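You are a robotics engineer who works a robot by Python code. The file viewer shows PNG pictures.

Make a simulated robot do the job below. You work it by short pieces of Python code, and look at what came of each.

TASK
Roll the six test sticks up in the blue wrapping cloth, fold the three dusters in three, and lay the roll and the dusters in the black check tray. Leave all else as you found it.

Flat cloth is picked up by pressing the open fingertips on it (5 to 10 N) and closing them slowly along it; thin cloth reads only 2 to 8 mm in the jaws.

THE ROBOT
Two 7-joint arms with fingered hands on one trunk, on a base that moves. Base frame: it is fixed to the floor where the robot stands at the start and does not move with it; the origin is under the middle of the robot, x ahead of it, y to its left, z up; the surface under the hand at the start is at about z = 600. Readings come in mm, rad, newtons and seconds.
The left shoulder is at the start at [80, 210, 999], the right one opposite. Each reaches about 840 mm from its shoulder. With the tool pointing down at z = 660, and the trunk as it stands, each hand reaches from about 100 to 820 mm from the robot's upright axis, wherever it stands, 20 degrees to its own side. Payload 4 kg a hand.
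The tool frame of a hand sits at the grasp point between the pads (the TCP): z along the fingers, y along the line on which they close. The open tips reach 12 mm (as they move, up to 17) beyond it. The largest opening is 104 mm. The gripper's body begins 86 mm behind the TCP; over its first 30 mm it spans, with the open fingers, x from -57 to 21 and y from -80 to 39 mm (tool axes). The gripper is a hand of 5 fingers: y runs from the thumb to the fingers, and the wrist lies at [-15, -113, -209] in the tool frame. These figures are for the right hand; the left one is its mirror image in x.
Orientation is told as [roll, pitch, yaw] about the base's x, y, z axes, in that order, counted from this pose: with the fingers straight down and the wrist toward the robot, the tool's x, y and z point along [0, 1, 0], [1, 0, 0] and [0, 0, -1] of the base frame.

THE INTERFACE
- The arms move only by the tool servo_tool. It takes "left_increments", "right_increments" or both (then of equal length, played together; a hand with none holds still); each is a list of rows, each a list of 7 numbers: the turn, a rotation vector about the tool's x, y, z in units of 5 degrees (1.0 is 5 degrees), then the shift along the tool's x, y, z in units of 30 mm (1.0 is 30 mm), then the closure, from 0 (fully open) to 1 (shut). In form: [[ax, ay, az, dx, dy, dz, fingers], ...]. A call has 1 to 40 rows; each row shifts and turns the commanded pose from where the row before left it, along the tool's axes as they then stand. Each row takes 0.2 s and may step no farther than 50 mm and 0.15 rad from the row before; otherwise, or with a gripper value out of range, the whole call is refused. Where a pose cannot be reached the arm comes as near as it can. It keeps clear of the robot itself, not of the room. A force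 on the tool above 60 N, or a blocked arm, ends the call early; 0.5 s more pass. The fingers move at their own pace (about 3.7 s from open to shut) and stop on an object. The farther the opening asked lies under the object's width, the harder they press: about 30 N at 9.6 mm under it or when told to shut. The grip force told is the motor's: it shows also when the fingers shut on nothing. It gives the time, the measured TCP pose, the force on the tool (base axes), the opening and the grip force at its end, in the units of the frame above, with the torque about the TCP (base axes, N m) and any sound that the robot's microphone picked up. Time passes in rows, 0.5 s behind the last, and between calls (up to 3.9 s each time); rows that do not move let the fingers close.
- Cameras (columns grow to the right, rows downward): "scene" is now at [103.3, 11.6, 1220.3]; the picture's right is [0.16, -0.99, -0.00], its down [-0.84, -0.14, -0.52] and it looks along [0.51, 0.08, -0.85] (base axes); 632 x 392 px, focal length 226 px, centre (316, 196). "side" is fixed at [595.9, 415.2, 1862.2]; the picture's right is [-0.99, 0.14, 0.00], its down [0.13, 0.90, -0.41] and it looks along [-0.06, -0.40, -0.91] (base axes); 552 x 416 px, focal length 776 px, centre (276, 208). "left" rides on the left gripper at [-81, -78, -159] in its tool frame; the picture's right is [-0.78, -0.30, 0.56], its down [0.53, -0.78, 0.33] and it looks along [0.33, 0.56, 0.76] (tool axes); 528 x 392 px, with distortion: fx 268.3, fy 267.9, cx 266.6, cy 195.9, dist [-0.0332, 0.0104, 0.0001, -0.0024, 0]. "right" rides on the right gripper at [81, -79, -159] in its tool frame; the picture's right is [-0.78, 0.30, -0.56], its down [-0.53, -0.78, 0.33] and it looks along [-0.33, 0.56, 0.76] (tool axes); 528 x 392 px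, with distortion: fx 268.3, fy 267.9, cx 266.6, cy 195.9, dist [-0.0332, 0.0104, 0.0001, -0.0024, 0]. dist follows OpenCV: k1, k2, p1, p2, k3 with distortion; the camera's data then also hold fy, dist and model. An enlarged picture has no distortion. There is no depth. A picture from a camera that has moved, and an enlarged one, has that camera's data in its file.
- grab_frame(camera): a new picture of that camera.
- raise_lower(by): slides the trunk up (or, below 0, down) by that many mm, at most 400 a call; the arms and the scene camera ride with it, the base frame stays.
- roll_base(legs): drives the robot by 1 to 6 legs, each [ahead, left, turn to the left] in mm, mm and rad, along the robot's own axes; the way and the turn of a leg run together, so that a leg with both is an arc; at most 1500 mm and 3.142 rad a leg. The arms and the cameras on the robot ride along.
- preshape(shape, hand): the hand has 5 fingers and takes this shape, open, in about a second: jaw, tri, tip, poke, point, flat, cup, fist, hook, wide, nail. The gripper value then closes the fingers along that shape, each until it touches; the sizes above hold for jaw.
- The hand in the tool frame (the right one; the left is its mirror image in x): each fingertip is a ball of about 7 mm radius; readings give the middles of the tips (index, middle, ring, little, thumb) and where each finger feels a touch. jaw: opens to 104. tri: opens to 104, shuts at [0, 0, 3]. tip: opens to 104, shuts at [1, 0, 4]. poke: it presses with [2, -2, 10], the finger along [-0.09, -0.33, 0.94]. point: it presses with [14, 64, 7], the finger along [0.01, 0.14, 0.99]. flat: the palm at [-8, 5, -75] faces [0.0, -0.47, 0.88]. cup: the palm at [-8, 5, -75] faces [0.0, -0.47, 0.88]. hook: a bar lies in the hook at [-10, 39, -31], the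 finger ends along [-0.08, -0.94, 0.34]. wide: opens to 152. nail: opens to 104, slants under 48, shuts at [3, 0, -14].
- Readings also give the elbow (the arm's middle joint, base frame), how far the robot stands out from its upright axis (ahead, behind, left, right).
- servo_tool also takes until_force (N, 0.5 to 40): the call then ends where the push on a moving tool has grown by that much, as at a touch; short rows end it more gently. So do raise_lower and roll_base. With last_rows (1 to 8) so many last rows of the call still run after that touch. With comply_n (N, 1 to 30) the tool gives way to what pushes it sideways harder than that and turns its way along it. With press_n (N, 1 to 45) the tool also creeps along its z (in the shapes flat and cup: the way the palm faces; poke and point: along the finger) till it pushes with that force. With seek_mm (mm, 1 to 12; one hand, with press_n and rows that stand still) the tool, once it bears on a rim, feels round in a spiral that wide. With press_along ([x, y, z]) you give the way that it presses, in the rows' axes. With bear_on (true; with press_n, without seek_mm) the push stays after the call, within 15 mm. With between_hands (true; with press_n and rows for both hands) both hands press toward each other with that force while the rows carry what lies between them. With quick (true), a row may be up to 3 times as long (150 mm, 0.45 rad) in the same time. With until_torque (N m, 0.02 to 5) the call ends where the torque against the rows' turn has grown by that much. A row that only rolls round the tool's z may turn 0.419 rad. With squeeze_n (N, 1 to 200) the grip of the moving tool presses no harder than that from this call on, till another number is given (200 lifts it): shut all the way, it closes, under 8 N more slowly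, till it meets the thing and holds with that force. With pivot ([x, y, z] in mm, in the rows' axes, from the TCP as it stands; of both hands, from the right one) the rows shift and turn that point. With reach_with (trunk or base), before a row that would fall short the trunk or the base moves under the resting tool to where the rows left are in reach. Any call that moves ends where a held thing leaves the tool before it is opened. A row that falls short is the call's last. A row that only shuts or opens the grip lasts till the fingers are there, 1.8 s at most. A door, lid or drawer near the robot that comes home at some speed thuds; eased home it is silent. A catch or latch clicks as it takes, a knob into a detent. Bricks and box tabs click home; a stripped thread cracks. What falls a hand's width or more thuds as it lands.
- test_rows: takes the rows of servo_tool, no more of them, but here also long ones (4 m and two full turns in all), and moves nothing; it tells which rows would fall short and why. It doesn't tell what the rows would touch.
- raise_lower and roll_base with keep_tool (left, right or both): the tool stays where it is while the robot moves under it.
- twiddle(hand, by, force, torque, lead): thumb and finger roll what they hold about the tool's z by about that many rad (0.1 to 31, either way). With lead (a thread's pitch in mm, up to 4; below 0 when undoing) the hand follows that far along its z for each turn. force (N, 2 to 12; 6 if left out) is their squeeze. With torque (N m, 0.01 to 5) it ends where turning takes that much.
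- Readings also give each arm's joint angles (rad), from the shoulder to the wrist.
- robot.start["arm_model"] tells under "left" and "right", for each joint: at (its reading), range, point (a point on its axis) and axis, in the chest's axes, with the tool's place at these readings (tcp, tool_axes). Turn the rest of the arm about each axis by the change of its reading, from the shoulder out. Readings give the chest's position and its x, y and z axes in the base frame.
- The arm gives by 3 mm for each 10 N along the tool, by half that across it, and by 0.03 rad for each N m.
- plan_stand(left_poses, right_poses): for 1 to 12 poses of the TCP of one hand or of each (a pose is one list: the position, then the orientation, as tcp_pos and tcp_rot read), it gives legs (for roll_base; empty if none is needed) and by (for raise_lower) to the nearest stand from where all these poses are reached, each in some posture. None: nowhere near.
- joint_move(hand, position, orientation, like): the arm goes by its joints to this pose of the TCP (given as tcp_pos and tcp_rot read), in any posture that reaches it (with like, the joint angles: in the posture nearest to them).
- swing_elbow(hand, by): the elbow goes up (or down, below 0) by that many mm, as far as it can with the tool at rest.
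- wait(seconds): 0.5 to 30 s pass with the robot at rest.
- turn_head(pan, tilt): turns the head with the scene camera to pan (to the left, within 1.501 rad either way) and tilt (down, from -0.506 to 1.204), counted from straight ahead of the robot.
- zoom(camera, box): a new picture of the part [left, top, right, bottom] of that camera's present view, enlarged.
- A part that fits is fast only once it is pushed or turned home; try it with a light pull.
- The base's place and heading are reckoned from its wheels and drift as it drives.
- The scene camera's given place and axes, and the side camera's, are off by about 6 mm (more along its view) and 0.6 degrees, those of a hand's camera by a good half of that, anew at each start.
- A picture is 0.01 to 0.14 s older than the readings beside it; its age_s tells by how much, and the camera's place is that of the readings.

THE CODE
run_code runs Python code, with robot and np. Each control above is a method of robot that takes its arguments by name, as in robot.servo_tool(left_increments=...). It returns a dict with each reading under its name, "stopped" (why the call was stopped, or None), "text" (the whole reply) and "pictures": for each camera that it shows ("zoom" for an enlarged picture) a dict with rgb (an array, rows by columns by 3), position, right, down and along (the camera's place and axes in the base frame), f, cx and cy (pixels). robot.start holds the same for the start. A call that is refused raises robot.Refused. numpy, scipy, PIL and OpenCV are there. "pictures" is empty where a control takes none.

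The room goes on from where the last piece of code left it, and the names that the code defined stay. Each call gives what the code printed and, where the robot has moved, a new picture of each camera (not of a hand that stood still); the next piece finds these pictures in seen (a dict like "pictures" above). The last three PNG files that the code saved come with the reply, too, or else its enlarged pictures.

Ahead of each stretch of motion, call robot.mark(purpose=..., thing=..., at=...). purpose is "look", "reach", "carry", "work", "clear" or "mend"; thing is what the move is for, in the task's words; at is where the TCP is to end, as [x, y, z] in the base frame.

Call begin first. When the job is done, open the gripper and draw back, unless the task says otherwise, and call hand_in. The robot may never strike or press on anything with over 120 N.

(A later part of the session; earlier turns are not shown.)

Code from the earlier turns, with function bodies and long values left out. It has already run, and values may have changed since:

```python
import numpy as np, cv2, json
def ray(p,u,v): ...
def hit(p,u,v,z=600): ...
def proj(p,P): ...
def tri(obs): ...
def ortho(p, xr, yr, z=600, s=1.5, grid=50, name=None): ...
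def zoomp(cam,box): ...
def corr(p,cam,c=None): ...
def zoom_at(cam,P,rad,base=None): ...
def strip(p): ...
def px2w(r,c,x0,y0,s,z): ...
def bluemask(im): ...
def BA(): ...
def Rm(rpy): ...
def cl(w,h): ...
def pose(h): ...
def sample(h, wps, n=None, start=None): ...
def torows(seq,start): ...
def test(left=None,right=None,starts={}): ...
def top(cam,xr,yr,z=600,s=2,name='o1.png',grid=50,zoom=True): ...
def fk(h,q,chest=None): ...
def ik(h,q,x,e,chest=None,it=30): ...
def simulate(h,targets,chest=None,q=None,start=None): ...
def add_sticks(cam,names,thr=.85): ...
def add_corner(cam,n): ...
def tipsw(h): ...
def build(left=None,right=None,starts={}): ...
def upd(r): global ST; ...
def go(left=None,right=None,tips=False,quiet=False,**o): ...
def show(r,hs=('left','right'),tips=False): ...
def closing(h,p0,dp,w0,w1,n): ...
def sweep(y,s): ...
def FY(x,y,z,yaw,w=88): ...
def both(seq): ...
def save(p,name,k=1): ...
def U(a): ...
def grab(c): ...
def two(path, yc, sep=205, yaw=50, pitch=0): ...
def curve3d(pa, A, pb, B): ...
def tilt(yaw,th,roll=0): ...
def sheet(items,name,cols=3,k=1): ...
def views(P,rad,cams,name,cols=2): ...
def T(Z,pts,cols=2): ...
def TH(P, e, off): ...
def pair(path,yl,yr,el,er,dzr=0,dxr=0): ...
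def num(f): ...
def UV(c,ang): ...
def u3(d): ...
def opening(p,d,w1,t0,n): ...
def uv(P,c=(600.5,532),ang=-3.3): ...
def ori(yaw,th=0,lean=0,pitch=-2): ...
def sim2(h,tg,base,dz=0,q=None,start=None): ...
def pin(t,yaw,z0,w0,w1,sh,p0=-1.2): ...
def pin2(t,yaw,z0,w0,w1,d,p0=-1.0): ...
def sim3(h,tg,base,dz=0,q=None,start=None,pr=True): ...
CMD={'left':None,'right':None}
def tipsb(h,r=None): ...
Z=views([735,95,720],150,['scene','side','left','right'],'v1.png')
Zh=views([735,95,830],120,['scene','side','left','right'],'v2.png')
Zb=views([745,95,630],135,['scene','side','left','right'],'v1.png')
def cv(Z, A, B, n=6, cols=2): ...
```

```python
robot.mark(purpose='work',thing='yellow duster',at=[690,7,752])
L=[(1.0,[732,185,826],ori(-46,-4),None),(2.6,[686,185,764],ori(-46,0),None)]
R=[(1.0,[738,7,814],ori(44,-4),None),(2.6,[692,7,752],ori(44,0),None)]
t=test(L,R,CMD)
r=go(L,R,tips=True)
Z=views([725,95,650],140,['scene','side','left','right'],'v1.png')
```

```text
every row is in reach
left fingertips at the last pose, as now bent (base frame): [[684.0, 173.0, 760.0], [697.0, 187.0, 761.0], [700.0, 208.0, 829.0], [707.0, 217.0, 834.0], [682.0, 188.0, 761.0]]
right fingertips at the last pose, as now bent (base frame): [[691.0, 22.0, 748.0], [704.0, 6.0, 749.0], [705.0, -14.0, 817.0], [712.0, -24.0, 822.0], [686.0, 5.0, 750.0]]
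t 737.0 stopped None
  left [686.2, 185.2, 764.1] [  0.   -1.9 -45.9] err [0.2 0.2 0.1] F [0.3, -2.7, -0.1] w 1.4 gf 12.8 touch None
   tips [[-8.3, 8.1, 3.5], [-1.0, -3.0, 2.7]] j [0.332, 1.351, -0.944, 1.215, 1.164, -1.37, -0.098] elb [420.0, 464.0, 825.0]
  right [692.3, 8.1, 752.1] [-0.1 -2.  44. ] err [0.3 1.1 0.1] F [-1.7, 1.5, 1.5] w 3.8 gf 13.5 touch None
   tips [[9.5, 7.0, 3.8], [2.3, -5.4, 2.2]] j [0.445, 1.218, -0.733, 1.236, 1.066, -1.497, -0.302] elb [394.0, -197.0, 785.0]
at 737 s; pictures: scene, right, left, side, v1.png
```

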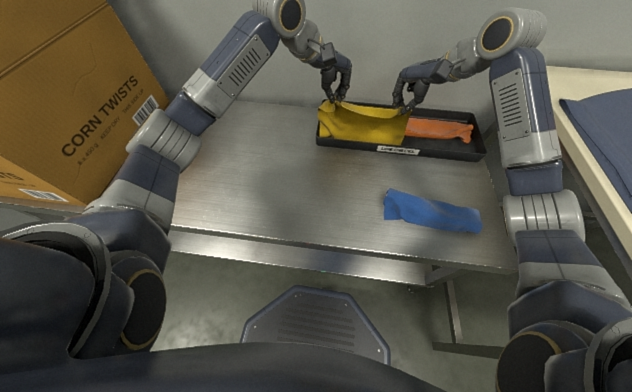

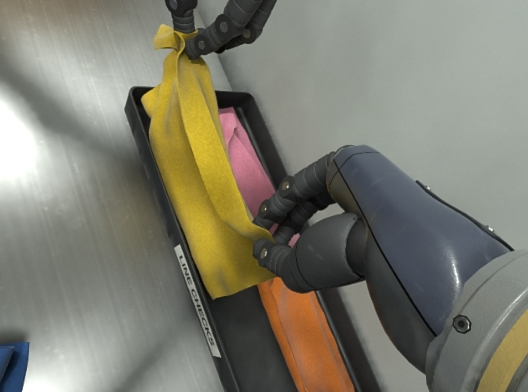

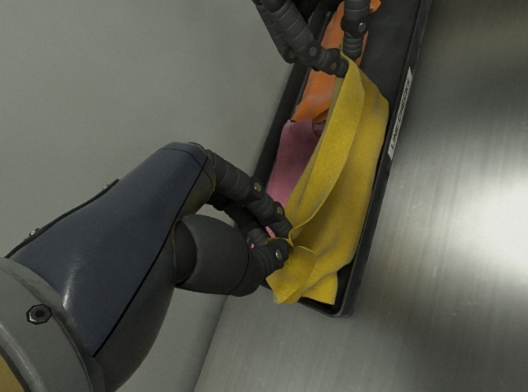

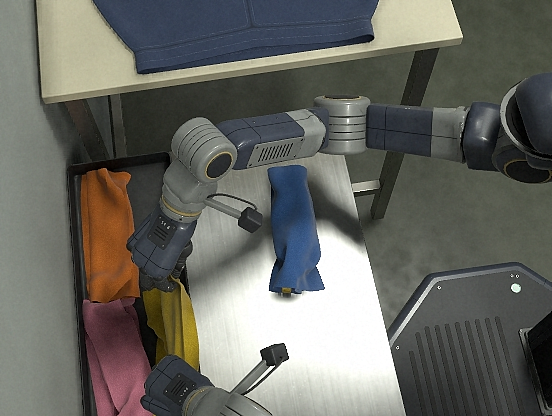

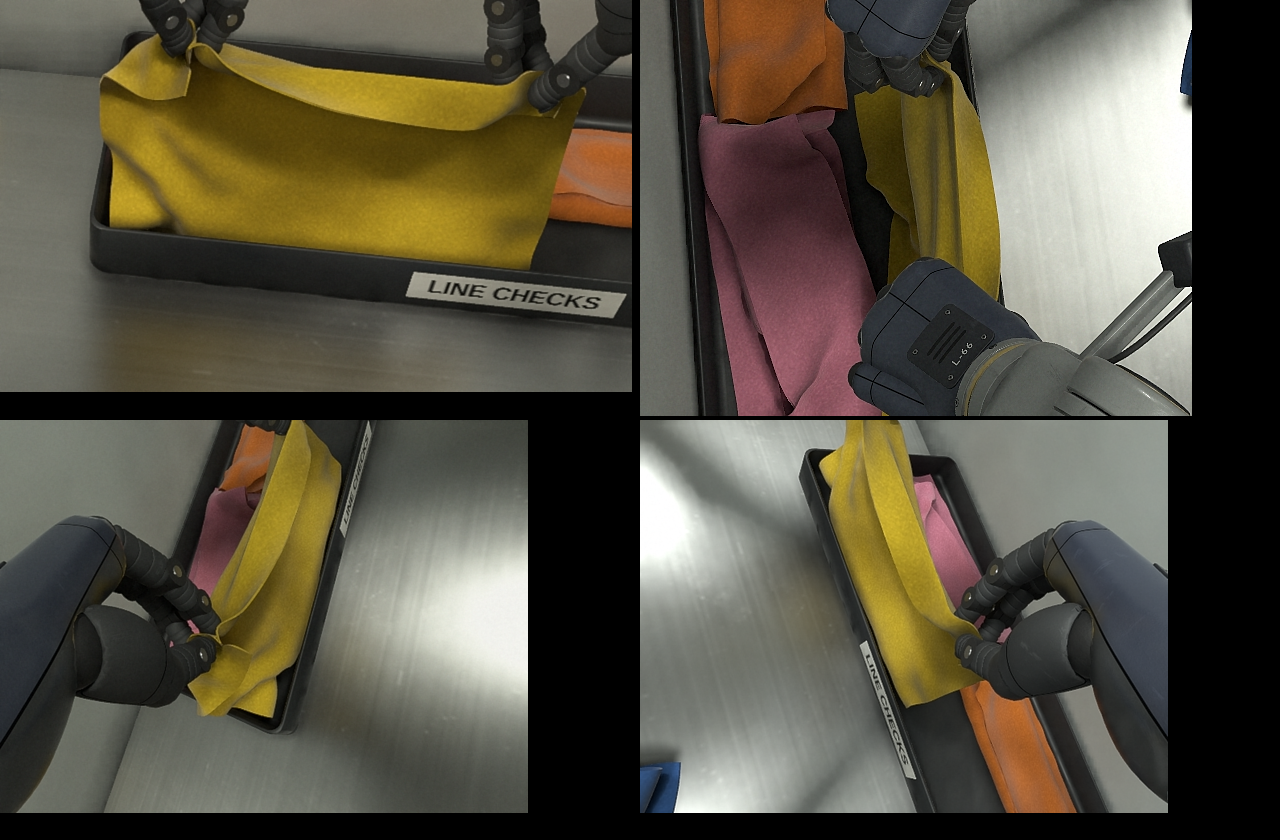

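```python
q=top('side',(660,800),(-50,190),z=606,s=4,name='o1.png',grid=25)
Zs=[zoom_at('side',[740,30,606],45),zoom_at('side',[730,100,606],45),zoom_at('right',[715,-25,615],55),zoom_at('left',[705,205,615],50)]
sheet(Zs,'v2.png',2); Zs=[corr(z,c) for z,c in zip(Zs,['side','side','right','left'])]
```

```text
at 737 s; pictures: o1.png, v2.png
```

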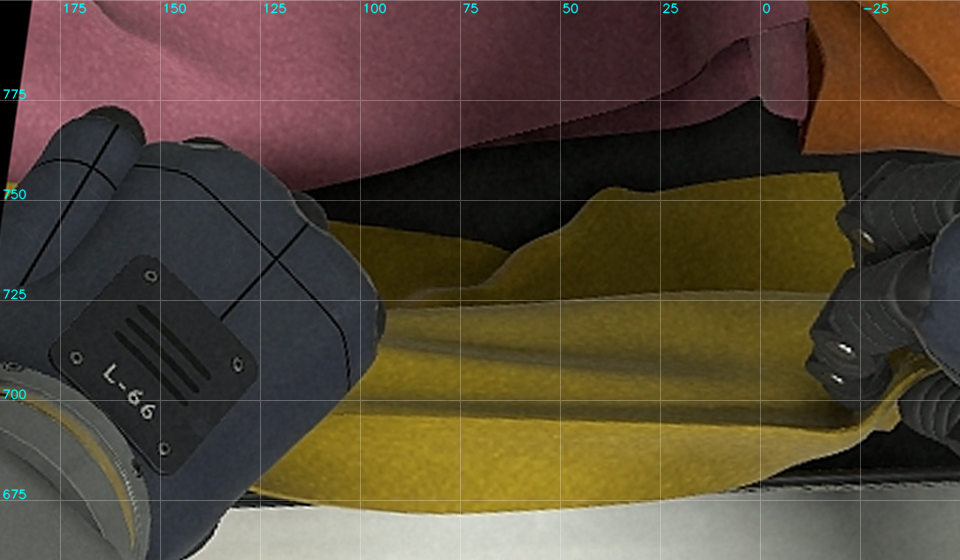

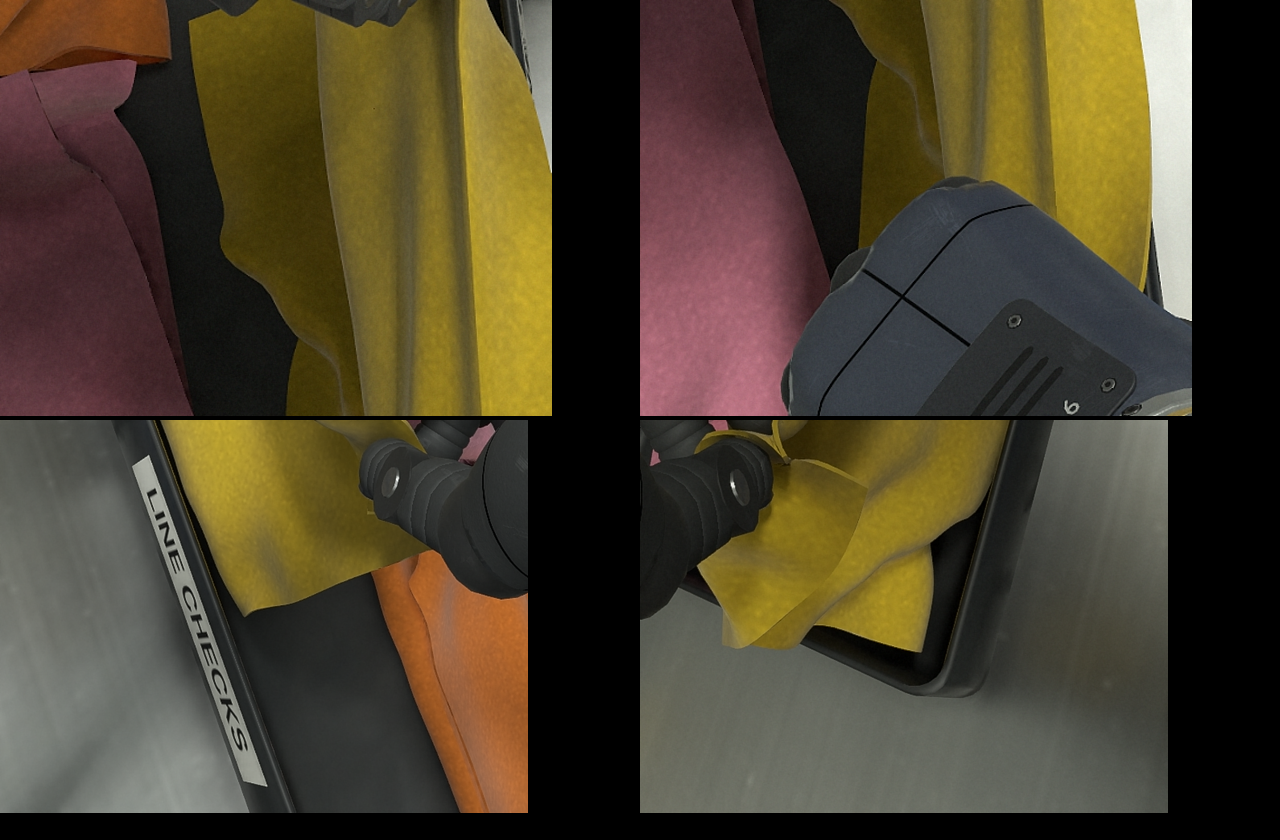

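```python
robot.mark(purpose='mend',thing='yellow duster',at=[684,7,748])
path=[(0.8,708,795),(1.6,730,842),(2.2,756,843),(2.8,746,826),(3.8,712,790),(5.0,684,748)]
L=[(t,[x-6,185,z+11],ori(-46,-4 if x>720 else 0),None) for t,x,z in path]
R=[(t,[x,7,z],ori(44,-4 if x>720 else 0),None) for t,x,z in path]
t=test(L,R,CMD)
r=go(L,R,tips=True)
Z=views([725,95,650],140,['scene','side','left','right'],'v1.png')
q=top('side',(660,800),(-50,190),z=606,s=4,name='o1.png',grid=25)
```

```text
every row is in reach
left fingertips at the last pose, as now bent (base frame): [[677.0, 173.0, 755.0], [689.0, 187.0, 756.0], [691.0, 208.0, 824.0], [699.0, 217.0, 829.0], [674.0, 188.0, 757.0]]
right fingertips at the last pose, as now bent (base frame): [[683.0, 21.0, 744.0], [696.0, 6.0, 745.0], [696.0, -14.0, 813.0], [704.0, -23.0, 818.0], [678.0, 6.0, 746.0]]
t 742.6 stopped None
  left [677.9, 185.4, 759.0] [  0.   -2.  -45.8] err [-0.1  0.4  0. ] F [0.6, -3.5, 0.3] w 1.4 gf 13.0 touch None
   tips [[-8.3, 8.1, 3.5], [-1.0, -3.0, 2.7]] j [0.349, 1.33, -0.953, 1.262, 1.154, -1.372, -0.073] elb [416.0, 468.0, 819.0]
  right [683.4, 8.6, 748.1] [-0.2 -1.9 43.8] err [-0.6  1.6  0.1] F [-0.2, 1.4, 1.3] w 3.8 gf 13.4 touch None
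   tips [[9.5, 7.0, 3.8], [2.3, -5.4, 2.2]] j [0.464, 1.197, -0.745, 1.286, 1.065, -1.503, -0.279] elb [389.0, -201.0, 779.0]
at 743 s; pictures: scene, right, left, side, v1.png, o1.png
```

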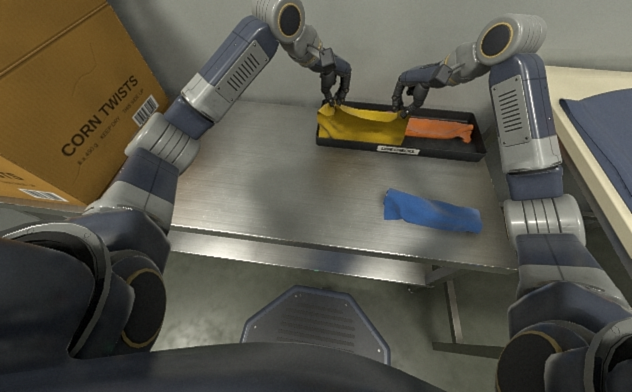

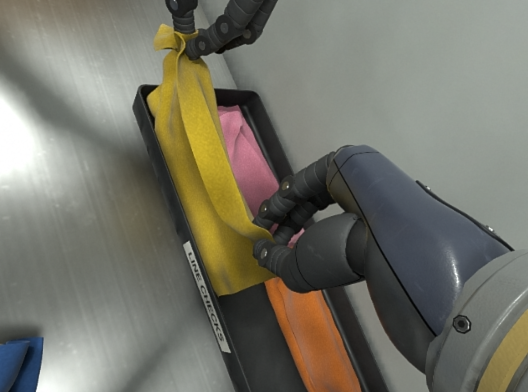

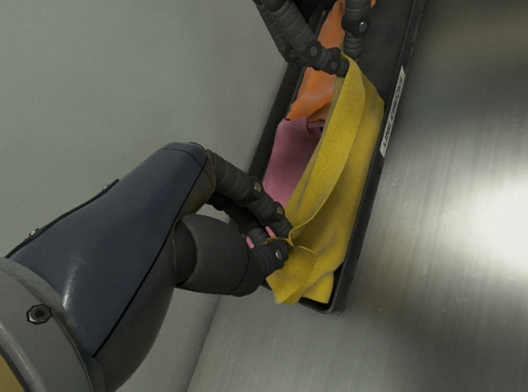

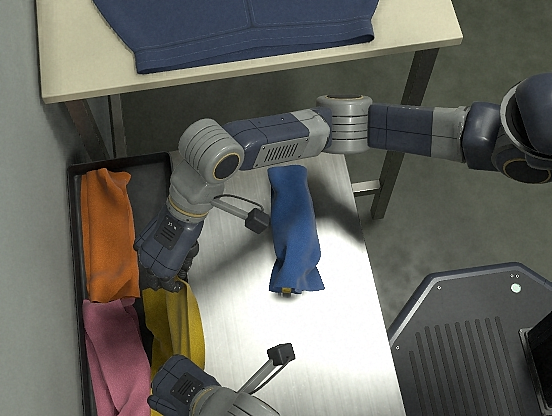

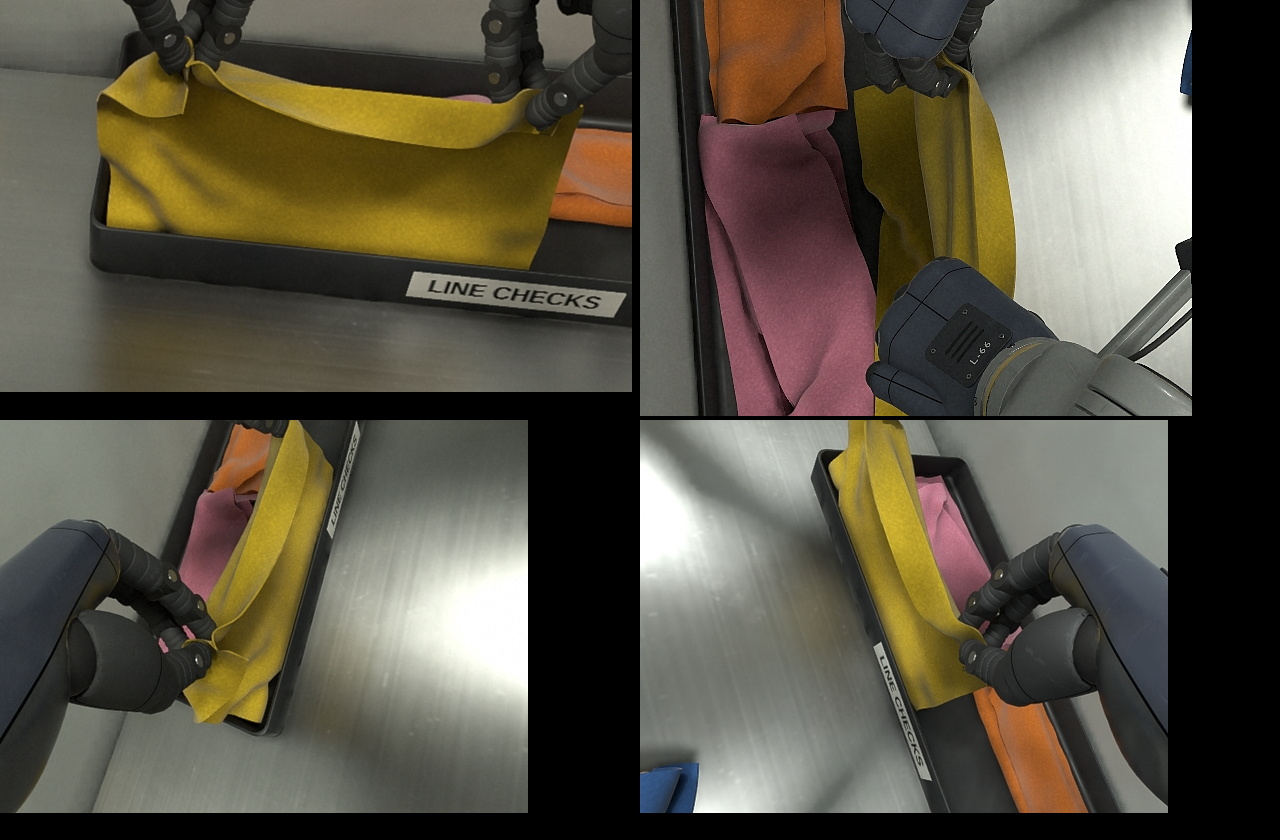

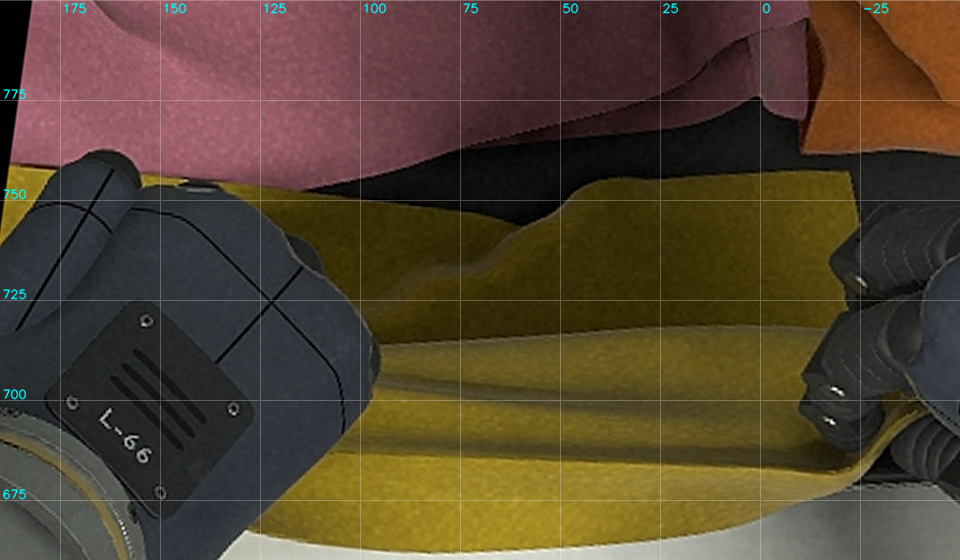

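```python
robot.mark(purpose='work',thing='yellow duster',at=[756,7,668])
path=[(0.6,683,737),(1.4,697,715),(2.4,726,690),(3.4,756,668)]
L=[(t,[x-6,185,z+11],ori(-46,-4 if x>720 else 0),None) for t,x,z in path]
R=[(t,[x,7,z],ori(44,-4 if x>720 else 0),None) for t,x,z in path]
t=test(L,R,CMD)
r=go(L,R,tips=True)
Z=views([725,95,640],140,['scene','side','left','right'],'v1.png')
q=top('side',(660,800),(-50,190),z=610,s=4,name='o1.png',grid=25)
```

```text
every row is in reach
left fingertips at the last pose, as now bent (base frame): [[749.0, 173.0, 675.0], [762.0, 187.0, 677.0], [759.0, 208.0, 745.0], [766.0, 217.0, 751.0], [747.0, 188.0, 676.0]]
right fingertips at the last pose, as now bent (base frame): [[755.0, 21.0, 664.0], [768.0, 6.0, 666.0], [764.0, -14.0, 734.0], [771.0, -24.0, 739.0], [750.0, 5.0, 665.0]]
t 746.7 stopped None
  left [750.1, 184.8, 678.7] [  2.5  -4.9 -46.1] err [ 0.1 -0.2 -0.3] F [-0.1, -2.2, 0.9] w 1.4 gf 13.3 touch None
   tips [[-8.3, 8.1, 3.5], [-1.0, -3.0, 2.7]] j [0.251, 1.243, -0.976, 0.951, 1.115, -1.103, -0.321] elb [418.0, 440.0, 795.0]
  right [756.0, 8.6, 668.3] [-3.  -4.9 44.1] err [0.  1.6 0.3] F [-4.0, 0.9, 1.7] w 3.8 gf 13.0 touch None
   tips [[9.5, 7.0, 3.8], [2.3, -5.4, 2.2]] j [0.361, 1.138, -0.75, 0.969, 1.014, -1.213, -0.522] elb [395.0, -173.0, 763.0]
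at 747 s; pictures: scene, right, left, side, v1.png, o1.png
```

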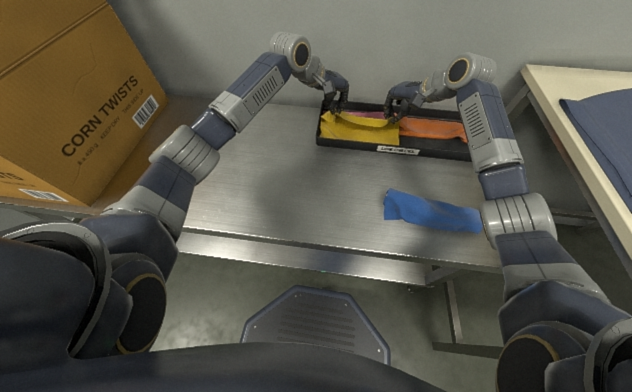

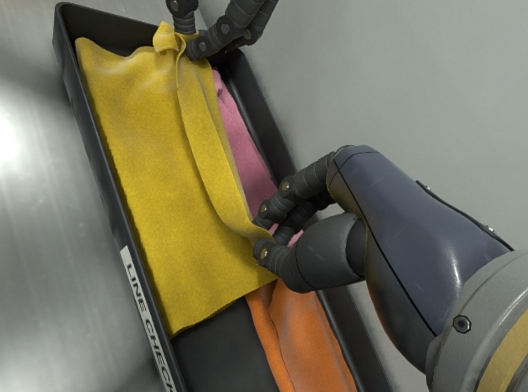

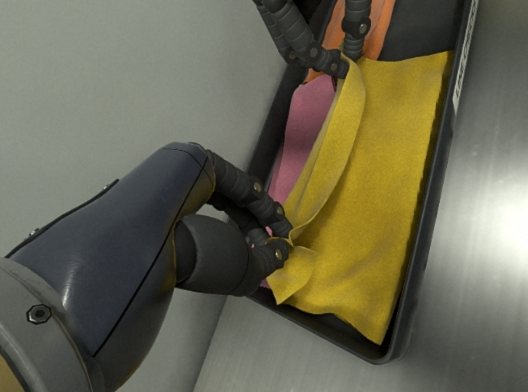

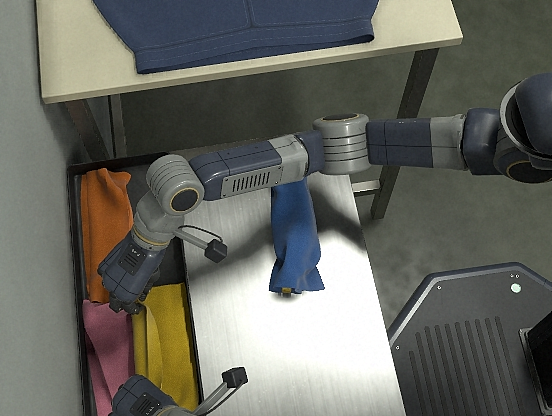

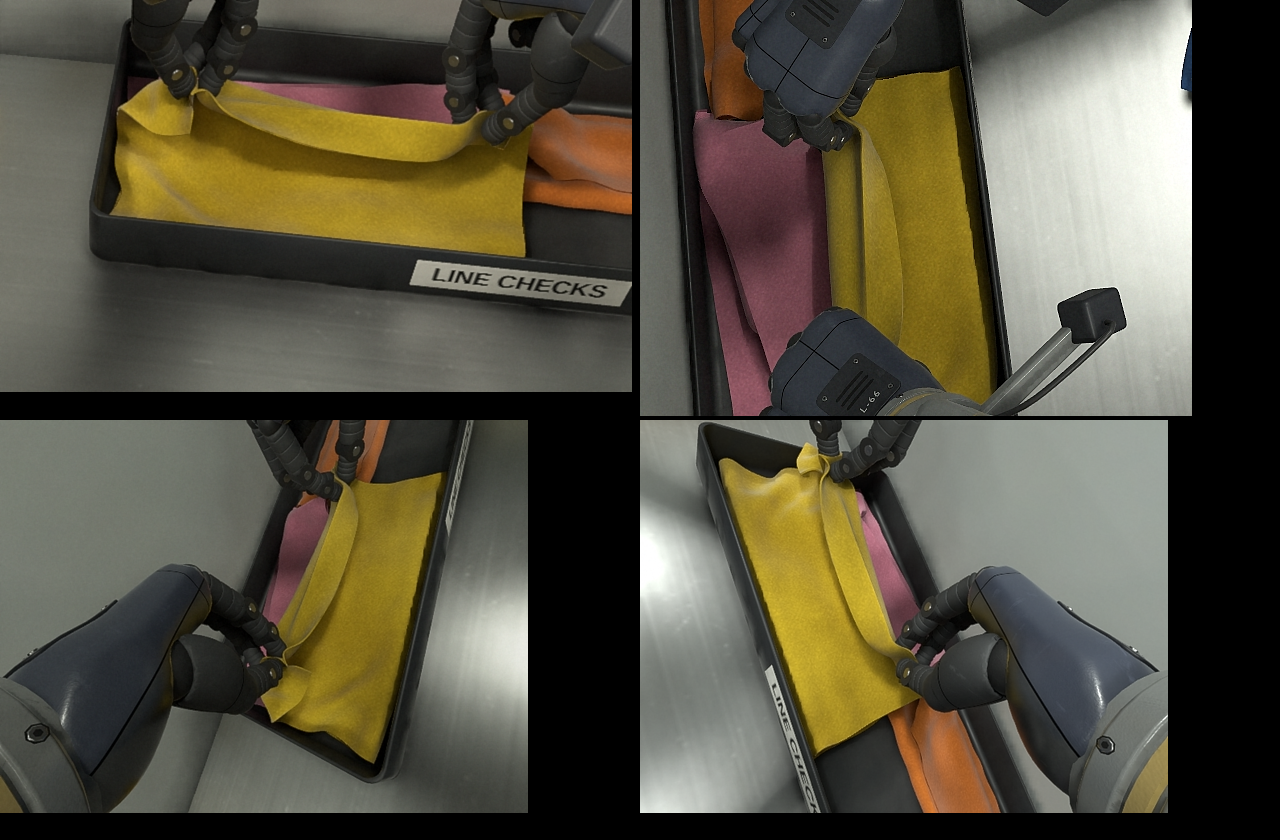

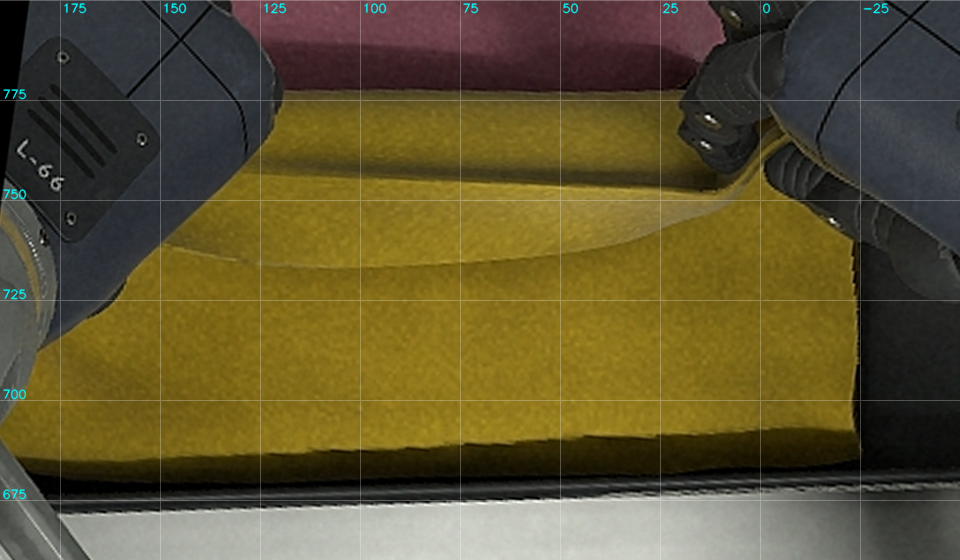

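```python
robot.mark(purpose='work',thing='yellow duster',at=[720,7,646])
L=[(0.4,[750,185,674],None,None),(1.2,[730,185,666],ori(-46,-1),None),(2.2,[708,185,652],ori(-46,3),None)]
R=[(0.4,[756,7,664],None,None),(1.2,[739,7,658],ori(44,-1),None),(2.2,[720,7,647],ori(44,3),None)]
r=go(L,R,tips=True)
Z=views([725,95,630],140,['scene','side','left','right'],'v1.png')
q=top('side',(660,800),(-50,190),z=620,s=4,name='o1.png',grid=25)
```

```text
t 749.2 stopped None
  left [708.2, 185.1, 651.8] [ -2.3  -0.2 -45.9] err [ 0.2  0.1 -0.2] F [0.1, -3.0, 0.3] w 1.4 gf 12.9 touch None
   tips [[-8.3, 8.1, 3.5], [-1.0, -3.0, 2.7]] j [0.304, 1.187, -1.023, 1.056, 1.136, -1.182, -0.236] elb [407.0, 452.0, 780.0]
  right [720.1, 8.3, 646.3] [ 2.   0.3 43.9] err [ 0.1  1.3 -0.7] F [2.0, -0.1, 0.6] w 3.8 gf 13.1 touch None
   tips [[9.5, 7.0, 3.8], [2.3, -5.4, 2.2]] j [0.398, 1.101, -0.791, 1.026, 1.038, -1.311, -0.454] elb [386.0, -180.0, 753.0]
at 751 s; pictures: scene, right, left, side, v1.png, o1.png
```

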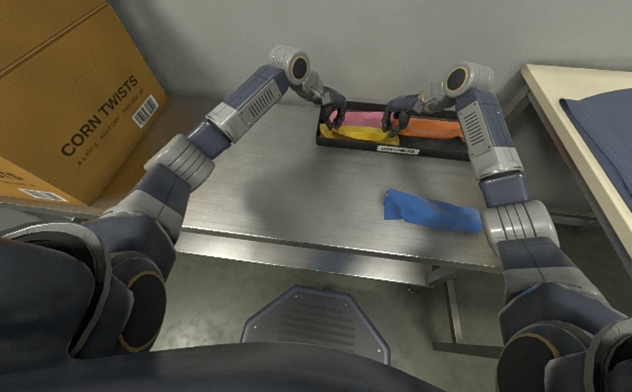

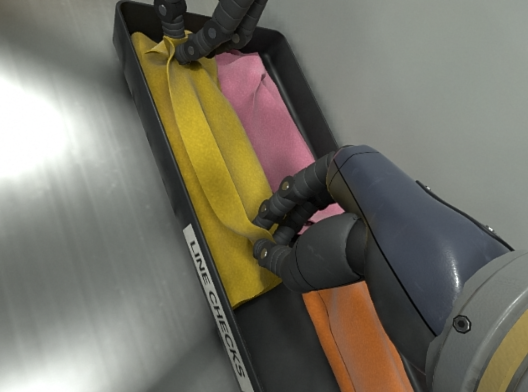

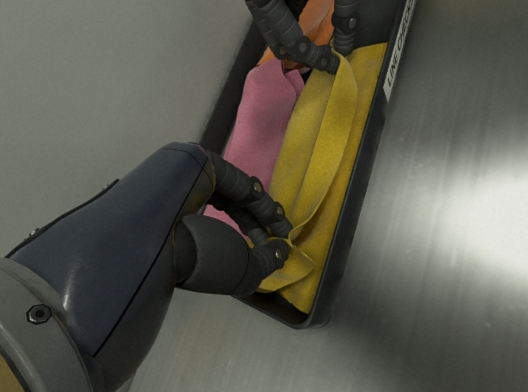

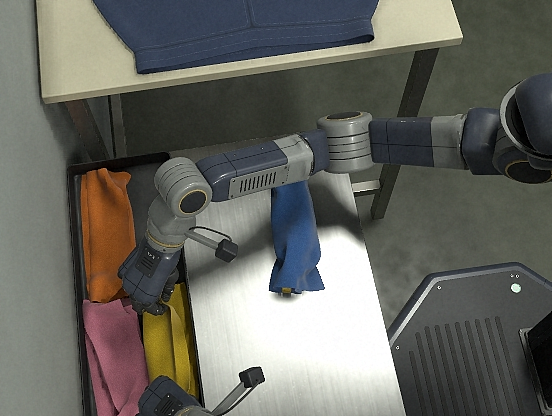

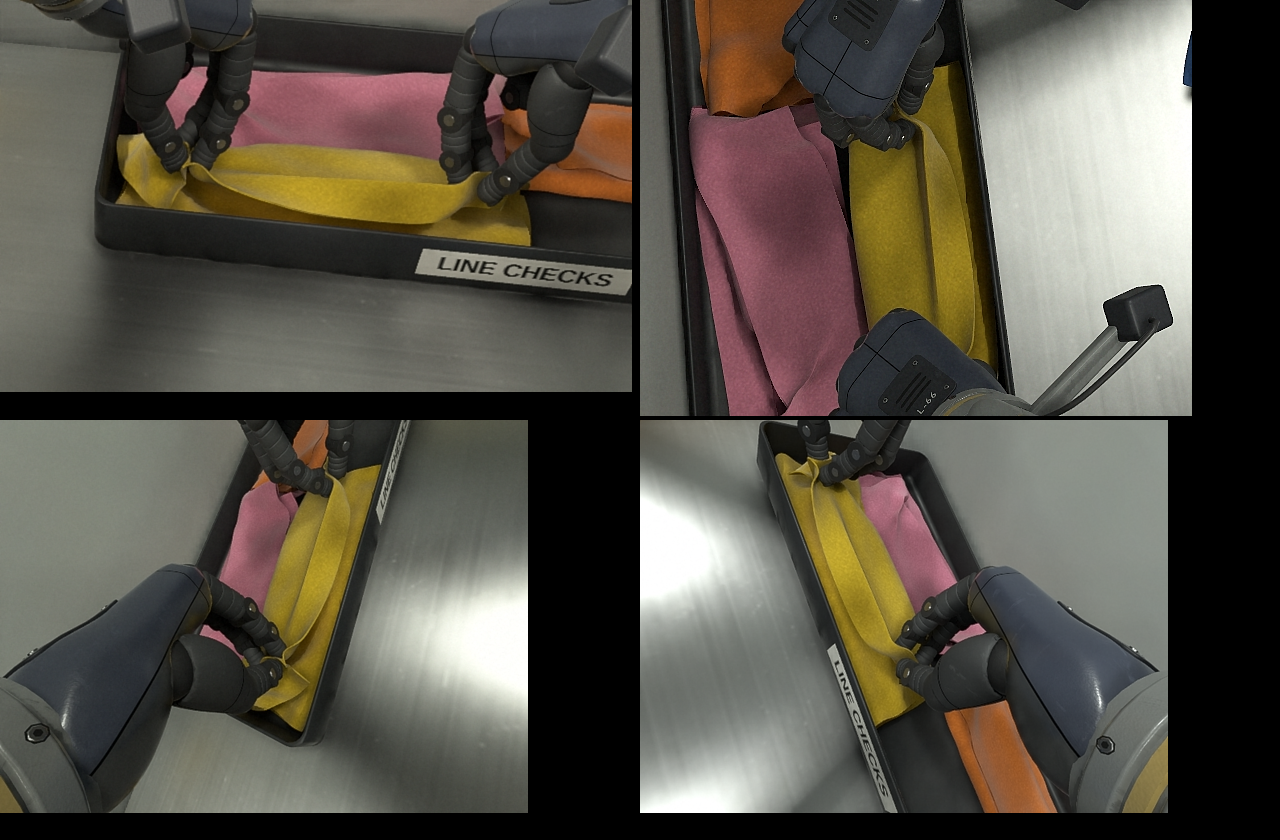

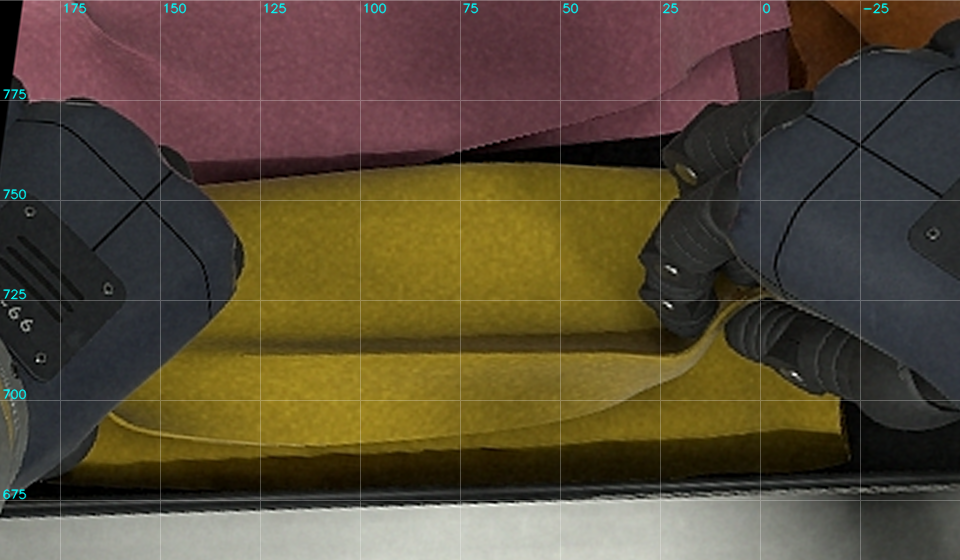

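```python
robot.mark(purpose='work',thing='yellow duster',at=[716,0,621])
L=[(1.0,[714,186,626],ori(-46,0),None),(1.4,[714,186,622],None,None)]
R=[(1.0,[724,7,625],ori(44,0),None),(1.4,[724,7,621],None,None)]
r=go(L,R,tips=True)
Z=views([725,95,620],140,['scene','side','left','right'],'v1.png')
```

```text
t 752.8 stopped None
  left [713.6, 186.3, 623.0] [ -0.1  -2.  -46. ] err [-0.4  0.3  1. ] F [0.1, -3.7, 2.4] w 1.4 gf 13.2 touch None
   tips [[-8.3, 8.1, 3.5], [-1.0, -3.0, 2.7]] j [0.312, 1.122, -1.04, 1.058, 1.086, -1.096, -0.271] elb [398.0, 452.0, 762.0]
  right [723.7, 8.2, 621.3] [ 0.1 -2.  43.8] err [-0.3  1.2  0.3] F [-1.6, 0.9, 1.8] w 3.8 gf 13.1 touch None
   tips [[9.5, 7.0, 3.8], [2.3, -5.4, 2.2]] j [0.412, 1.031, -0.799, 1.047, 1.004, -1.225, -0.494] elb [374.0, -179.0, 735.0]
at 753 s; pictures: scene, right, left, side, v1.png
```

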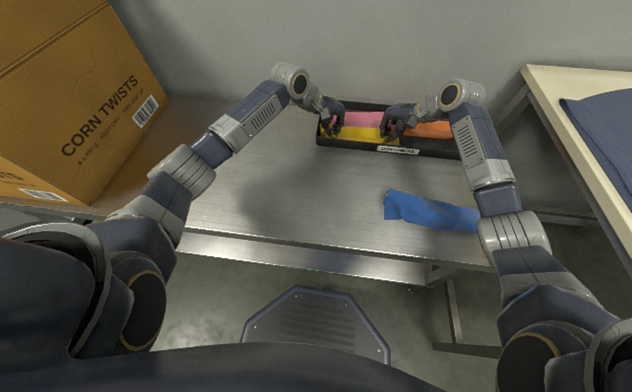

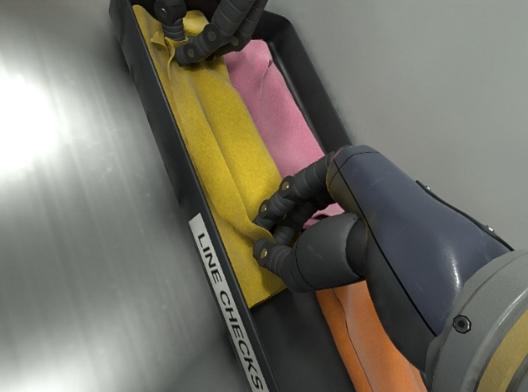

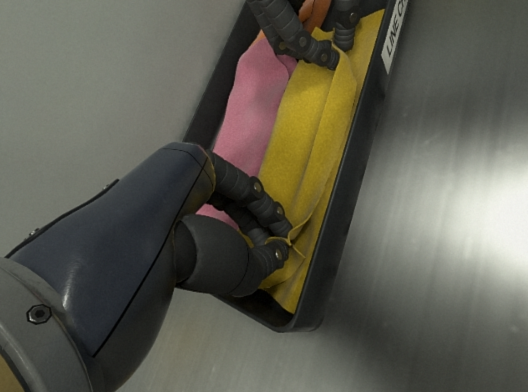

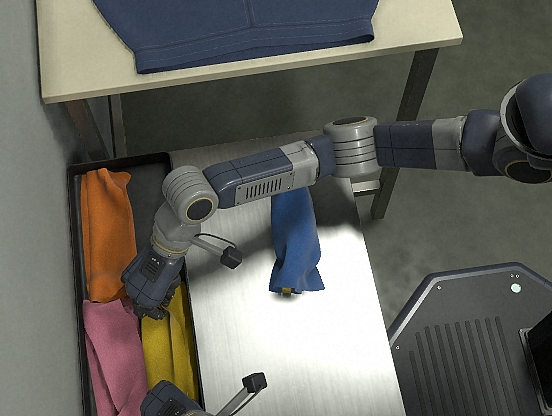

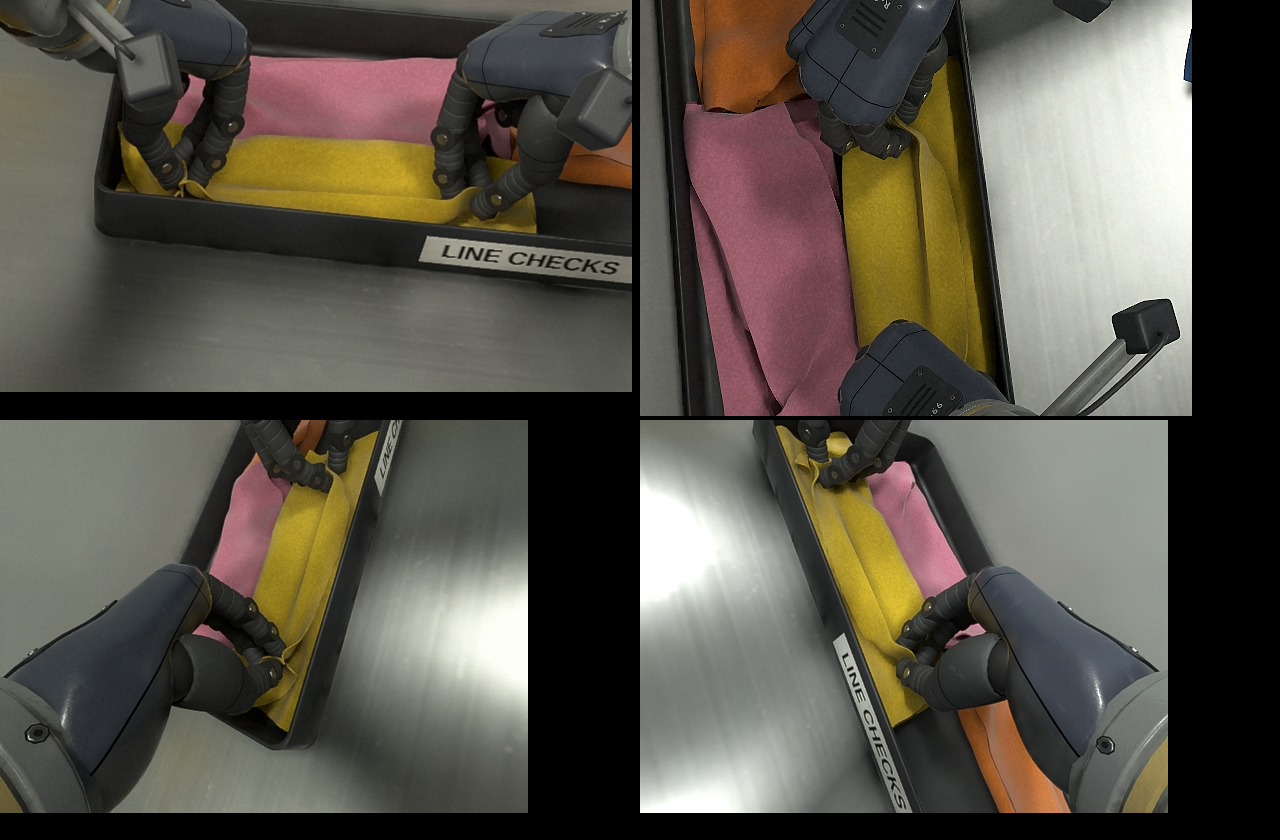

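```python
n=6
L=closing('left',[714,186,621.5],[-5,12,0],2,31,n)
R=closing('right',[724,7,620.3],[-13,-8,0],4,33,n)
r=go(L,R,tips=True)
print(tipsb('left')[[0,1,4]],tipsb('right')[[0,1,4]])
Z=views([725,95,620],140,['scene','side','left','right'],'v1.png')
```

```text
t 754.5 stopped None
  left [709.3, 198.4, 621.7] [  0.   -1.9 -46. ] err [0.3 0.4 0.2] F [-0.4, -1.8, 3.0] w 34.6 gf 10.2 touch [None, None, None, None, [5.8, -43.2, -19.7]]
   tips [[-8.5, 20.8, 3.6], [0.4, -27.7, 2.4]] j [0.349, 1.107, -1.04, 1.091, 1.082, -1.11, -0.283] elb [393.0, 461.0, 758.0]
  right [711.2, 0.1, 619.7] [ 0.1 -2.  43.9] err [ 0.2  1.1 -0.6] F [-0.1, 1.0, 0.5] w 32.4 gf 0.1 touch [None, None, None, None, [5.9, -40.8, -23.2]]
   tips [[9.5, 23.7, 4.6], [0.3, -23.9, 2.7]] j [0.454, 0.997, -0.803, 1.115, 0.993, -1.25, -0.487] elb [364.0, -186.0, 727.0]
[[717.7 177.5 618.8]
 [731.2 189.2 618.5]
 [690.4 218.5 618.4]] [[721.8  23.5 616. ]
 [733.5   9.9 616.2]
 [693.8 -16.2 616.2]]
at 755 s; pictures: scene, right, left, side, v1.png
```

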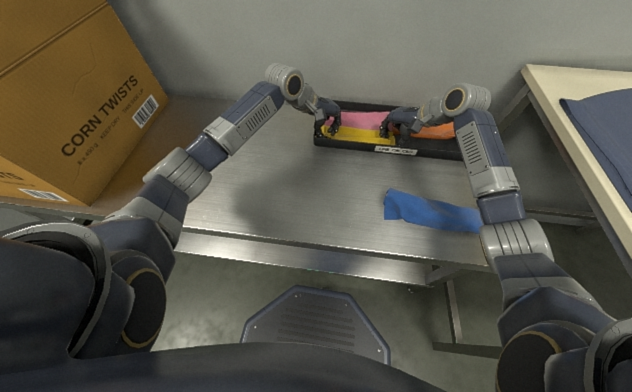

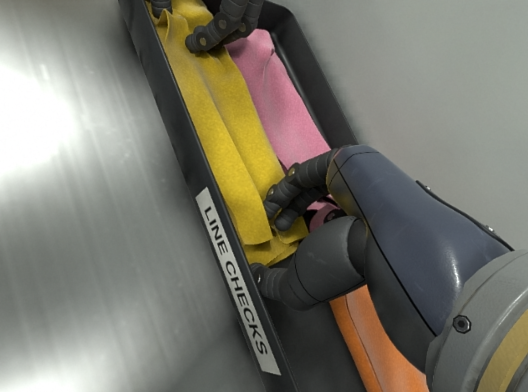

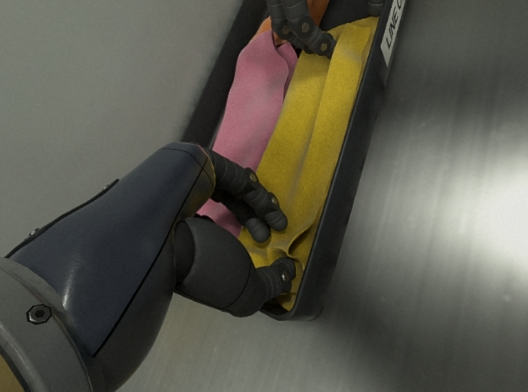

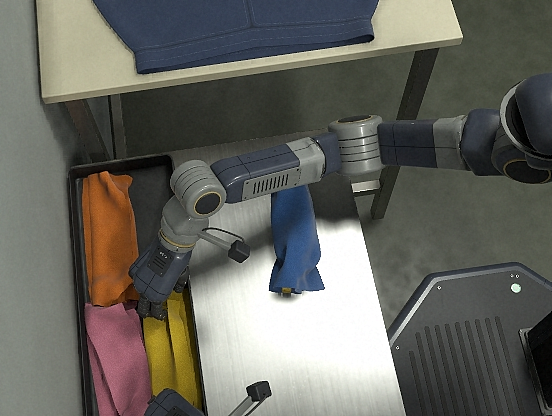

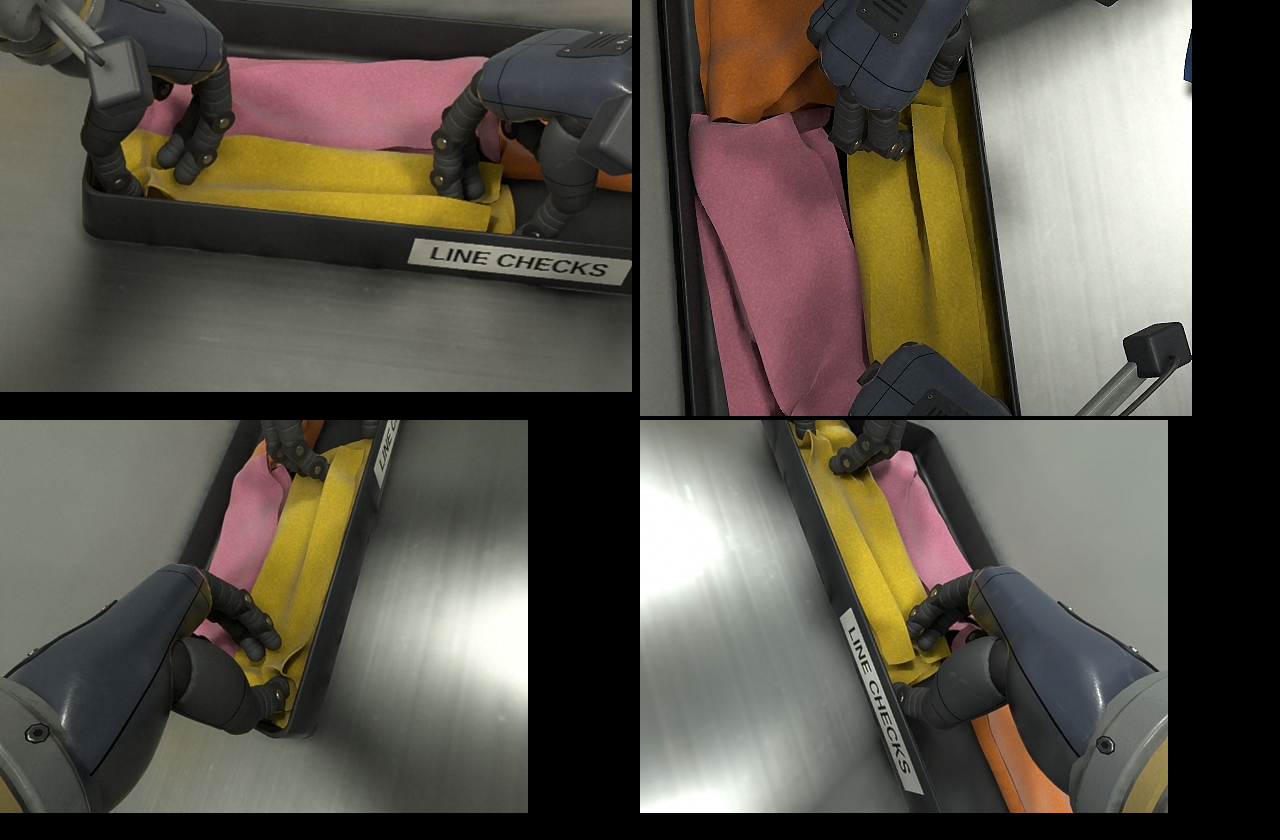

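```python
robot.mark(purpose='clear',thing='yellow duster',at=[716,4,680])
L=[(0.4,[712,195,628],None,31),(1.2,[716,191,680],None,31)]
R=[(0.4,[714,2,626],None,33),(1.2,[718,5,680],None,33)]
r=go(L,R,tips=True)
Z=views([740,105,615],140,['scene','side','left','right'],'v1.png')
Za=views([720,5,615],45,['scene','side','left','right'],'v2.png')
Zb=views([715,205,615],45,['scene','left','right'],'v3.png')
```

```text
t 756.1 stopped stopped in row 3 (left hand): the held thing left the tool; the commanded pose is now the measured one stopped in row 3 (left hand): the held thing left the tool; the commanded pose is now the measured one
  left [712.5, 194.2, 636.4] [ -0.1  -1.8 -46. ]  F [0.9, 0.7, -0.7] w 26.7 gf 0.1 touch None
   tips [[-8.7, 21.0, 4.6], [0.2, -22.7, 2.6]] j [0.33, 1.138, -1.025, 1.08, 1.091, -1.133, -0.271] elb [399.0, 457.0, 766.0]
  right [715.3, 3.0, 634.7] [ 0.  -2.  43.9]  F [-0.2, -0.2, -1.0] w 32.9 gf 0.0 touch None
   tips [[9.5, 23.7, 4.6], [0.4, -23.5, 2.5]] j [0.438, 1.03, -0.791, 1.105, 1.0, -1.269, -0.471] elb [371.0, -185.0, 735.0]
at 756 s; pictures: scene, right, left, side, v1.png, v2.png, v3.png
```

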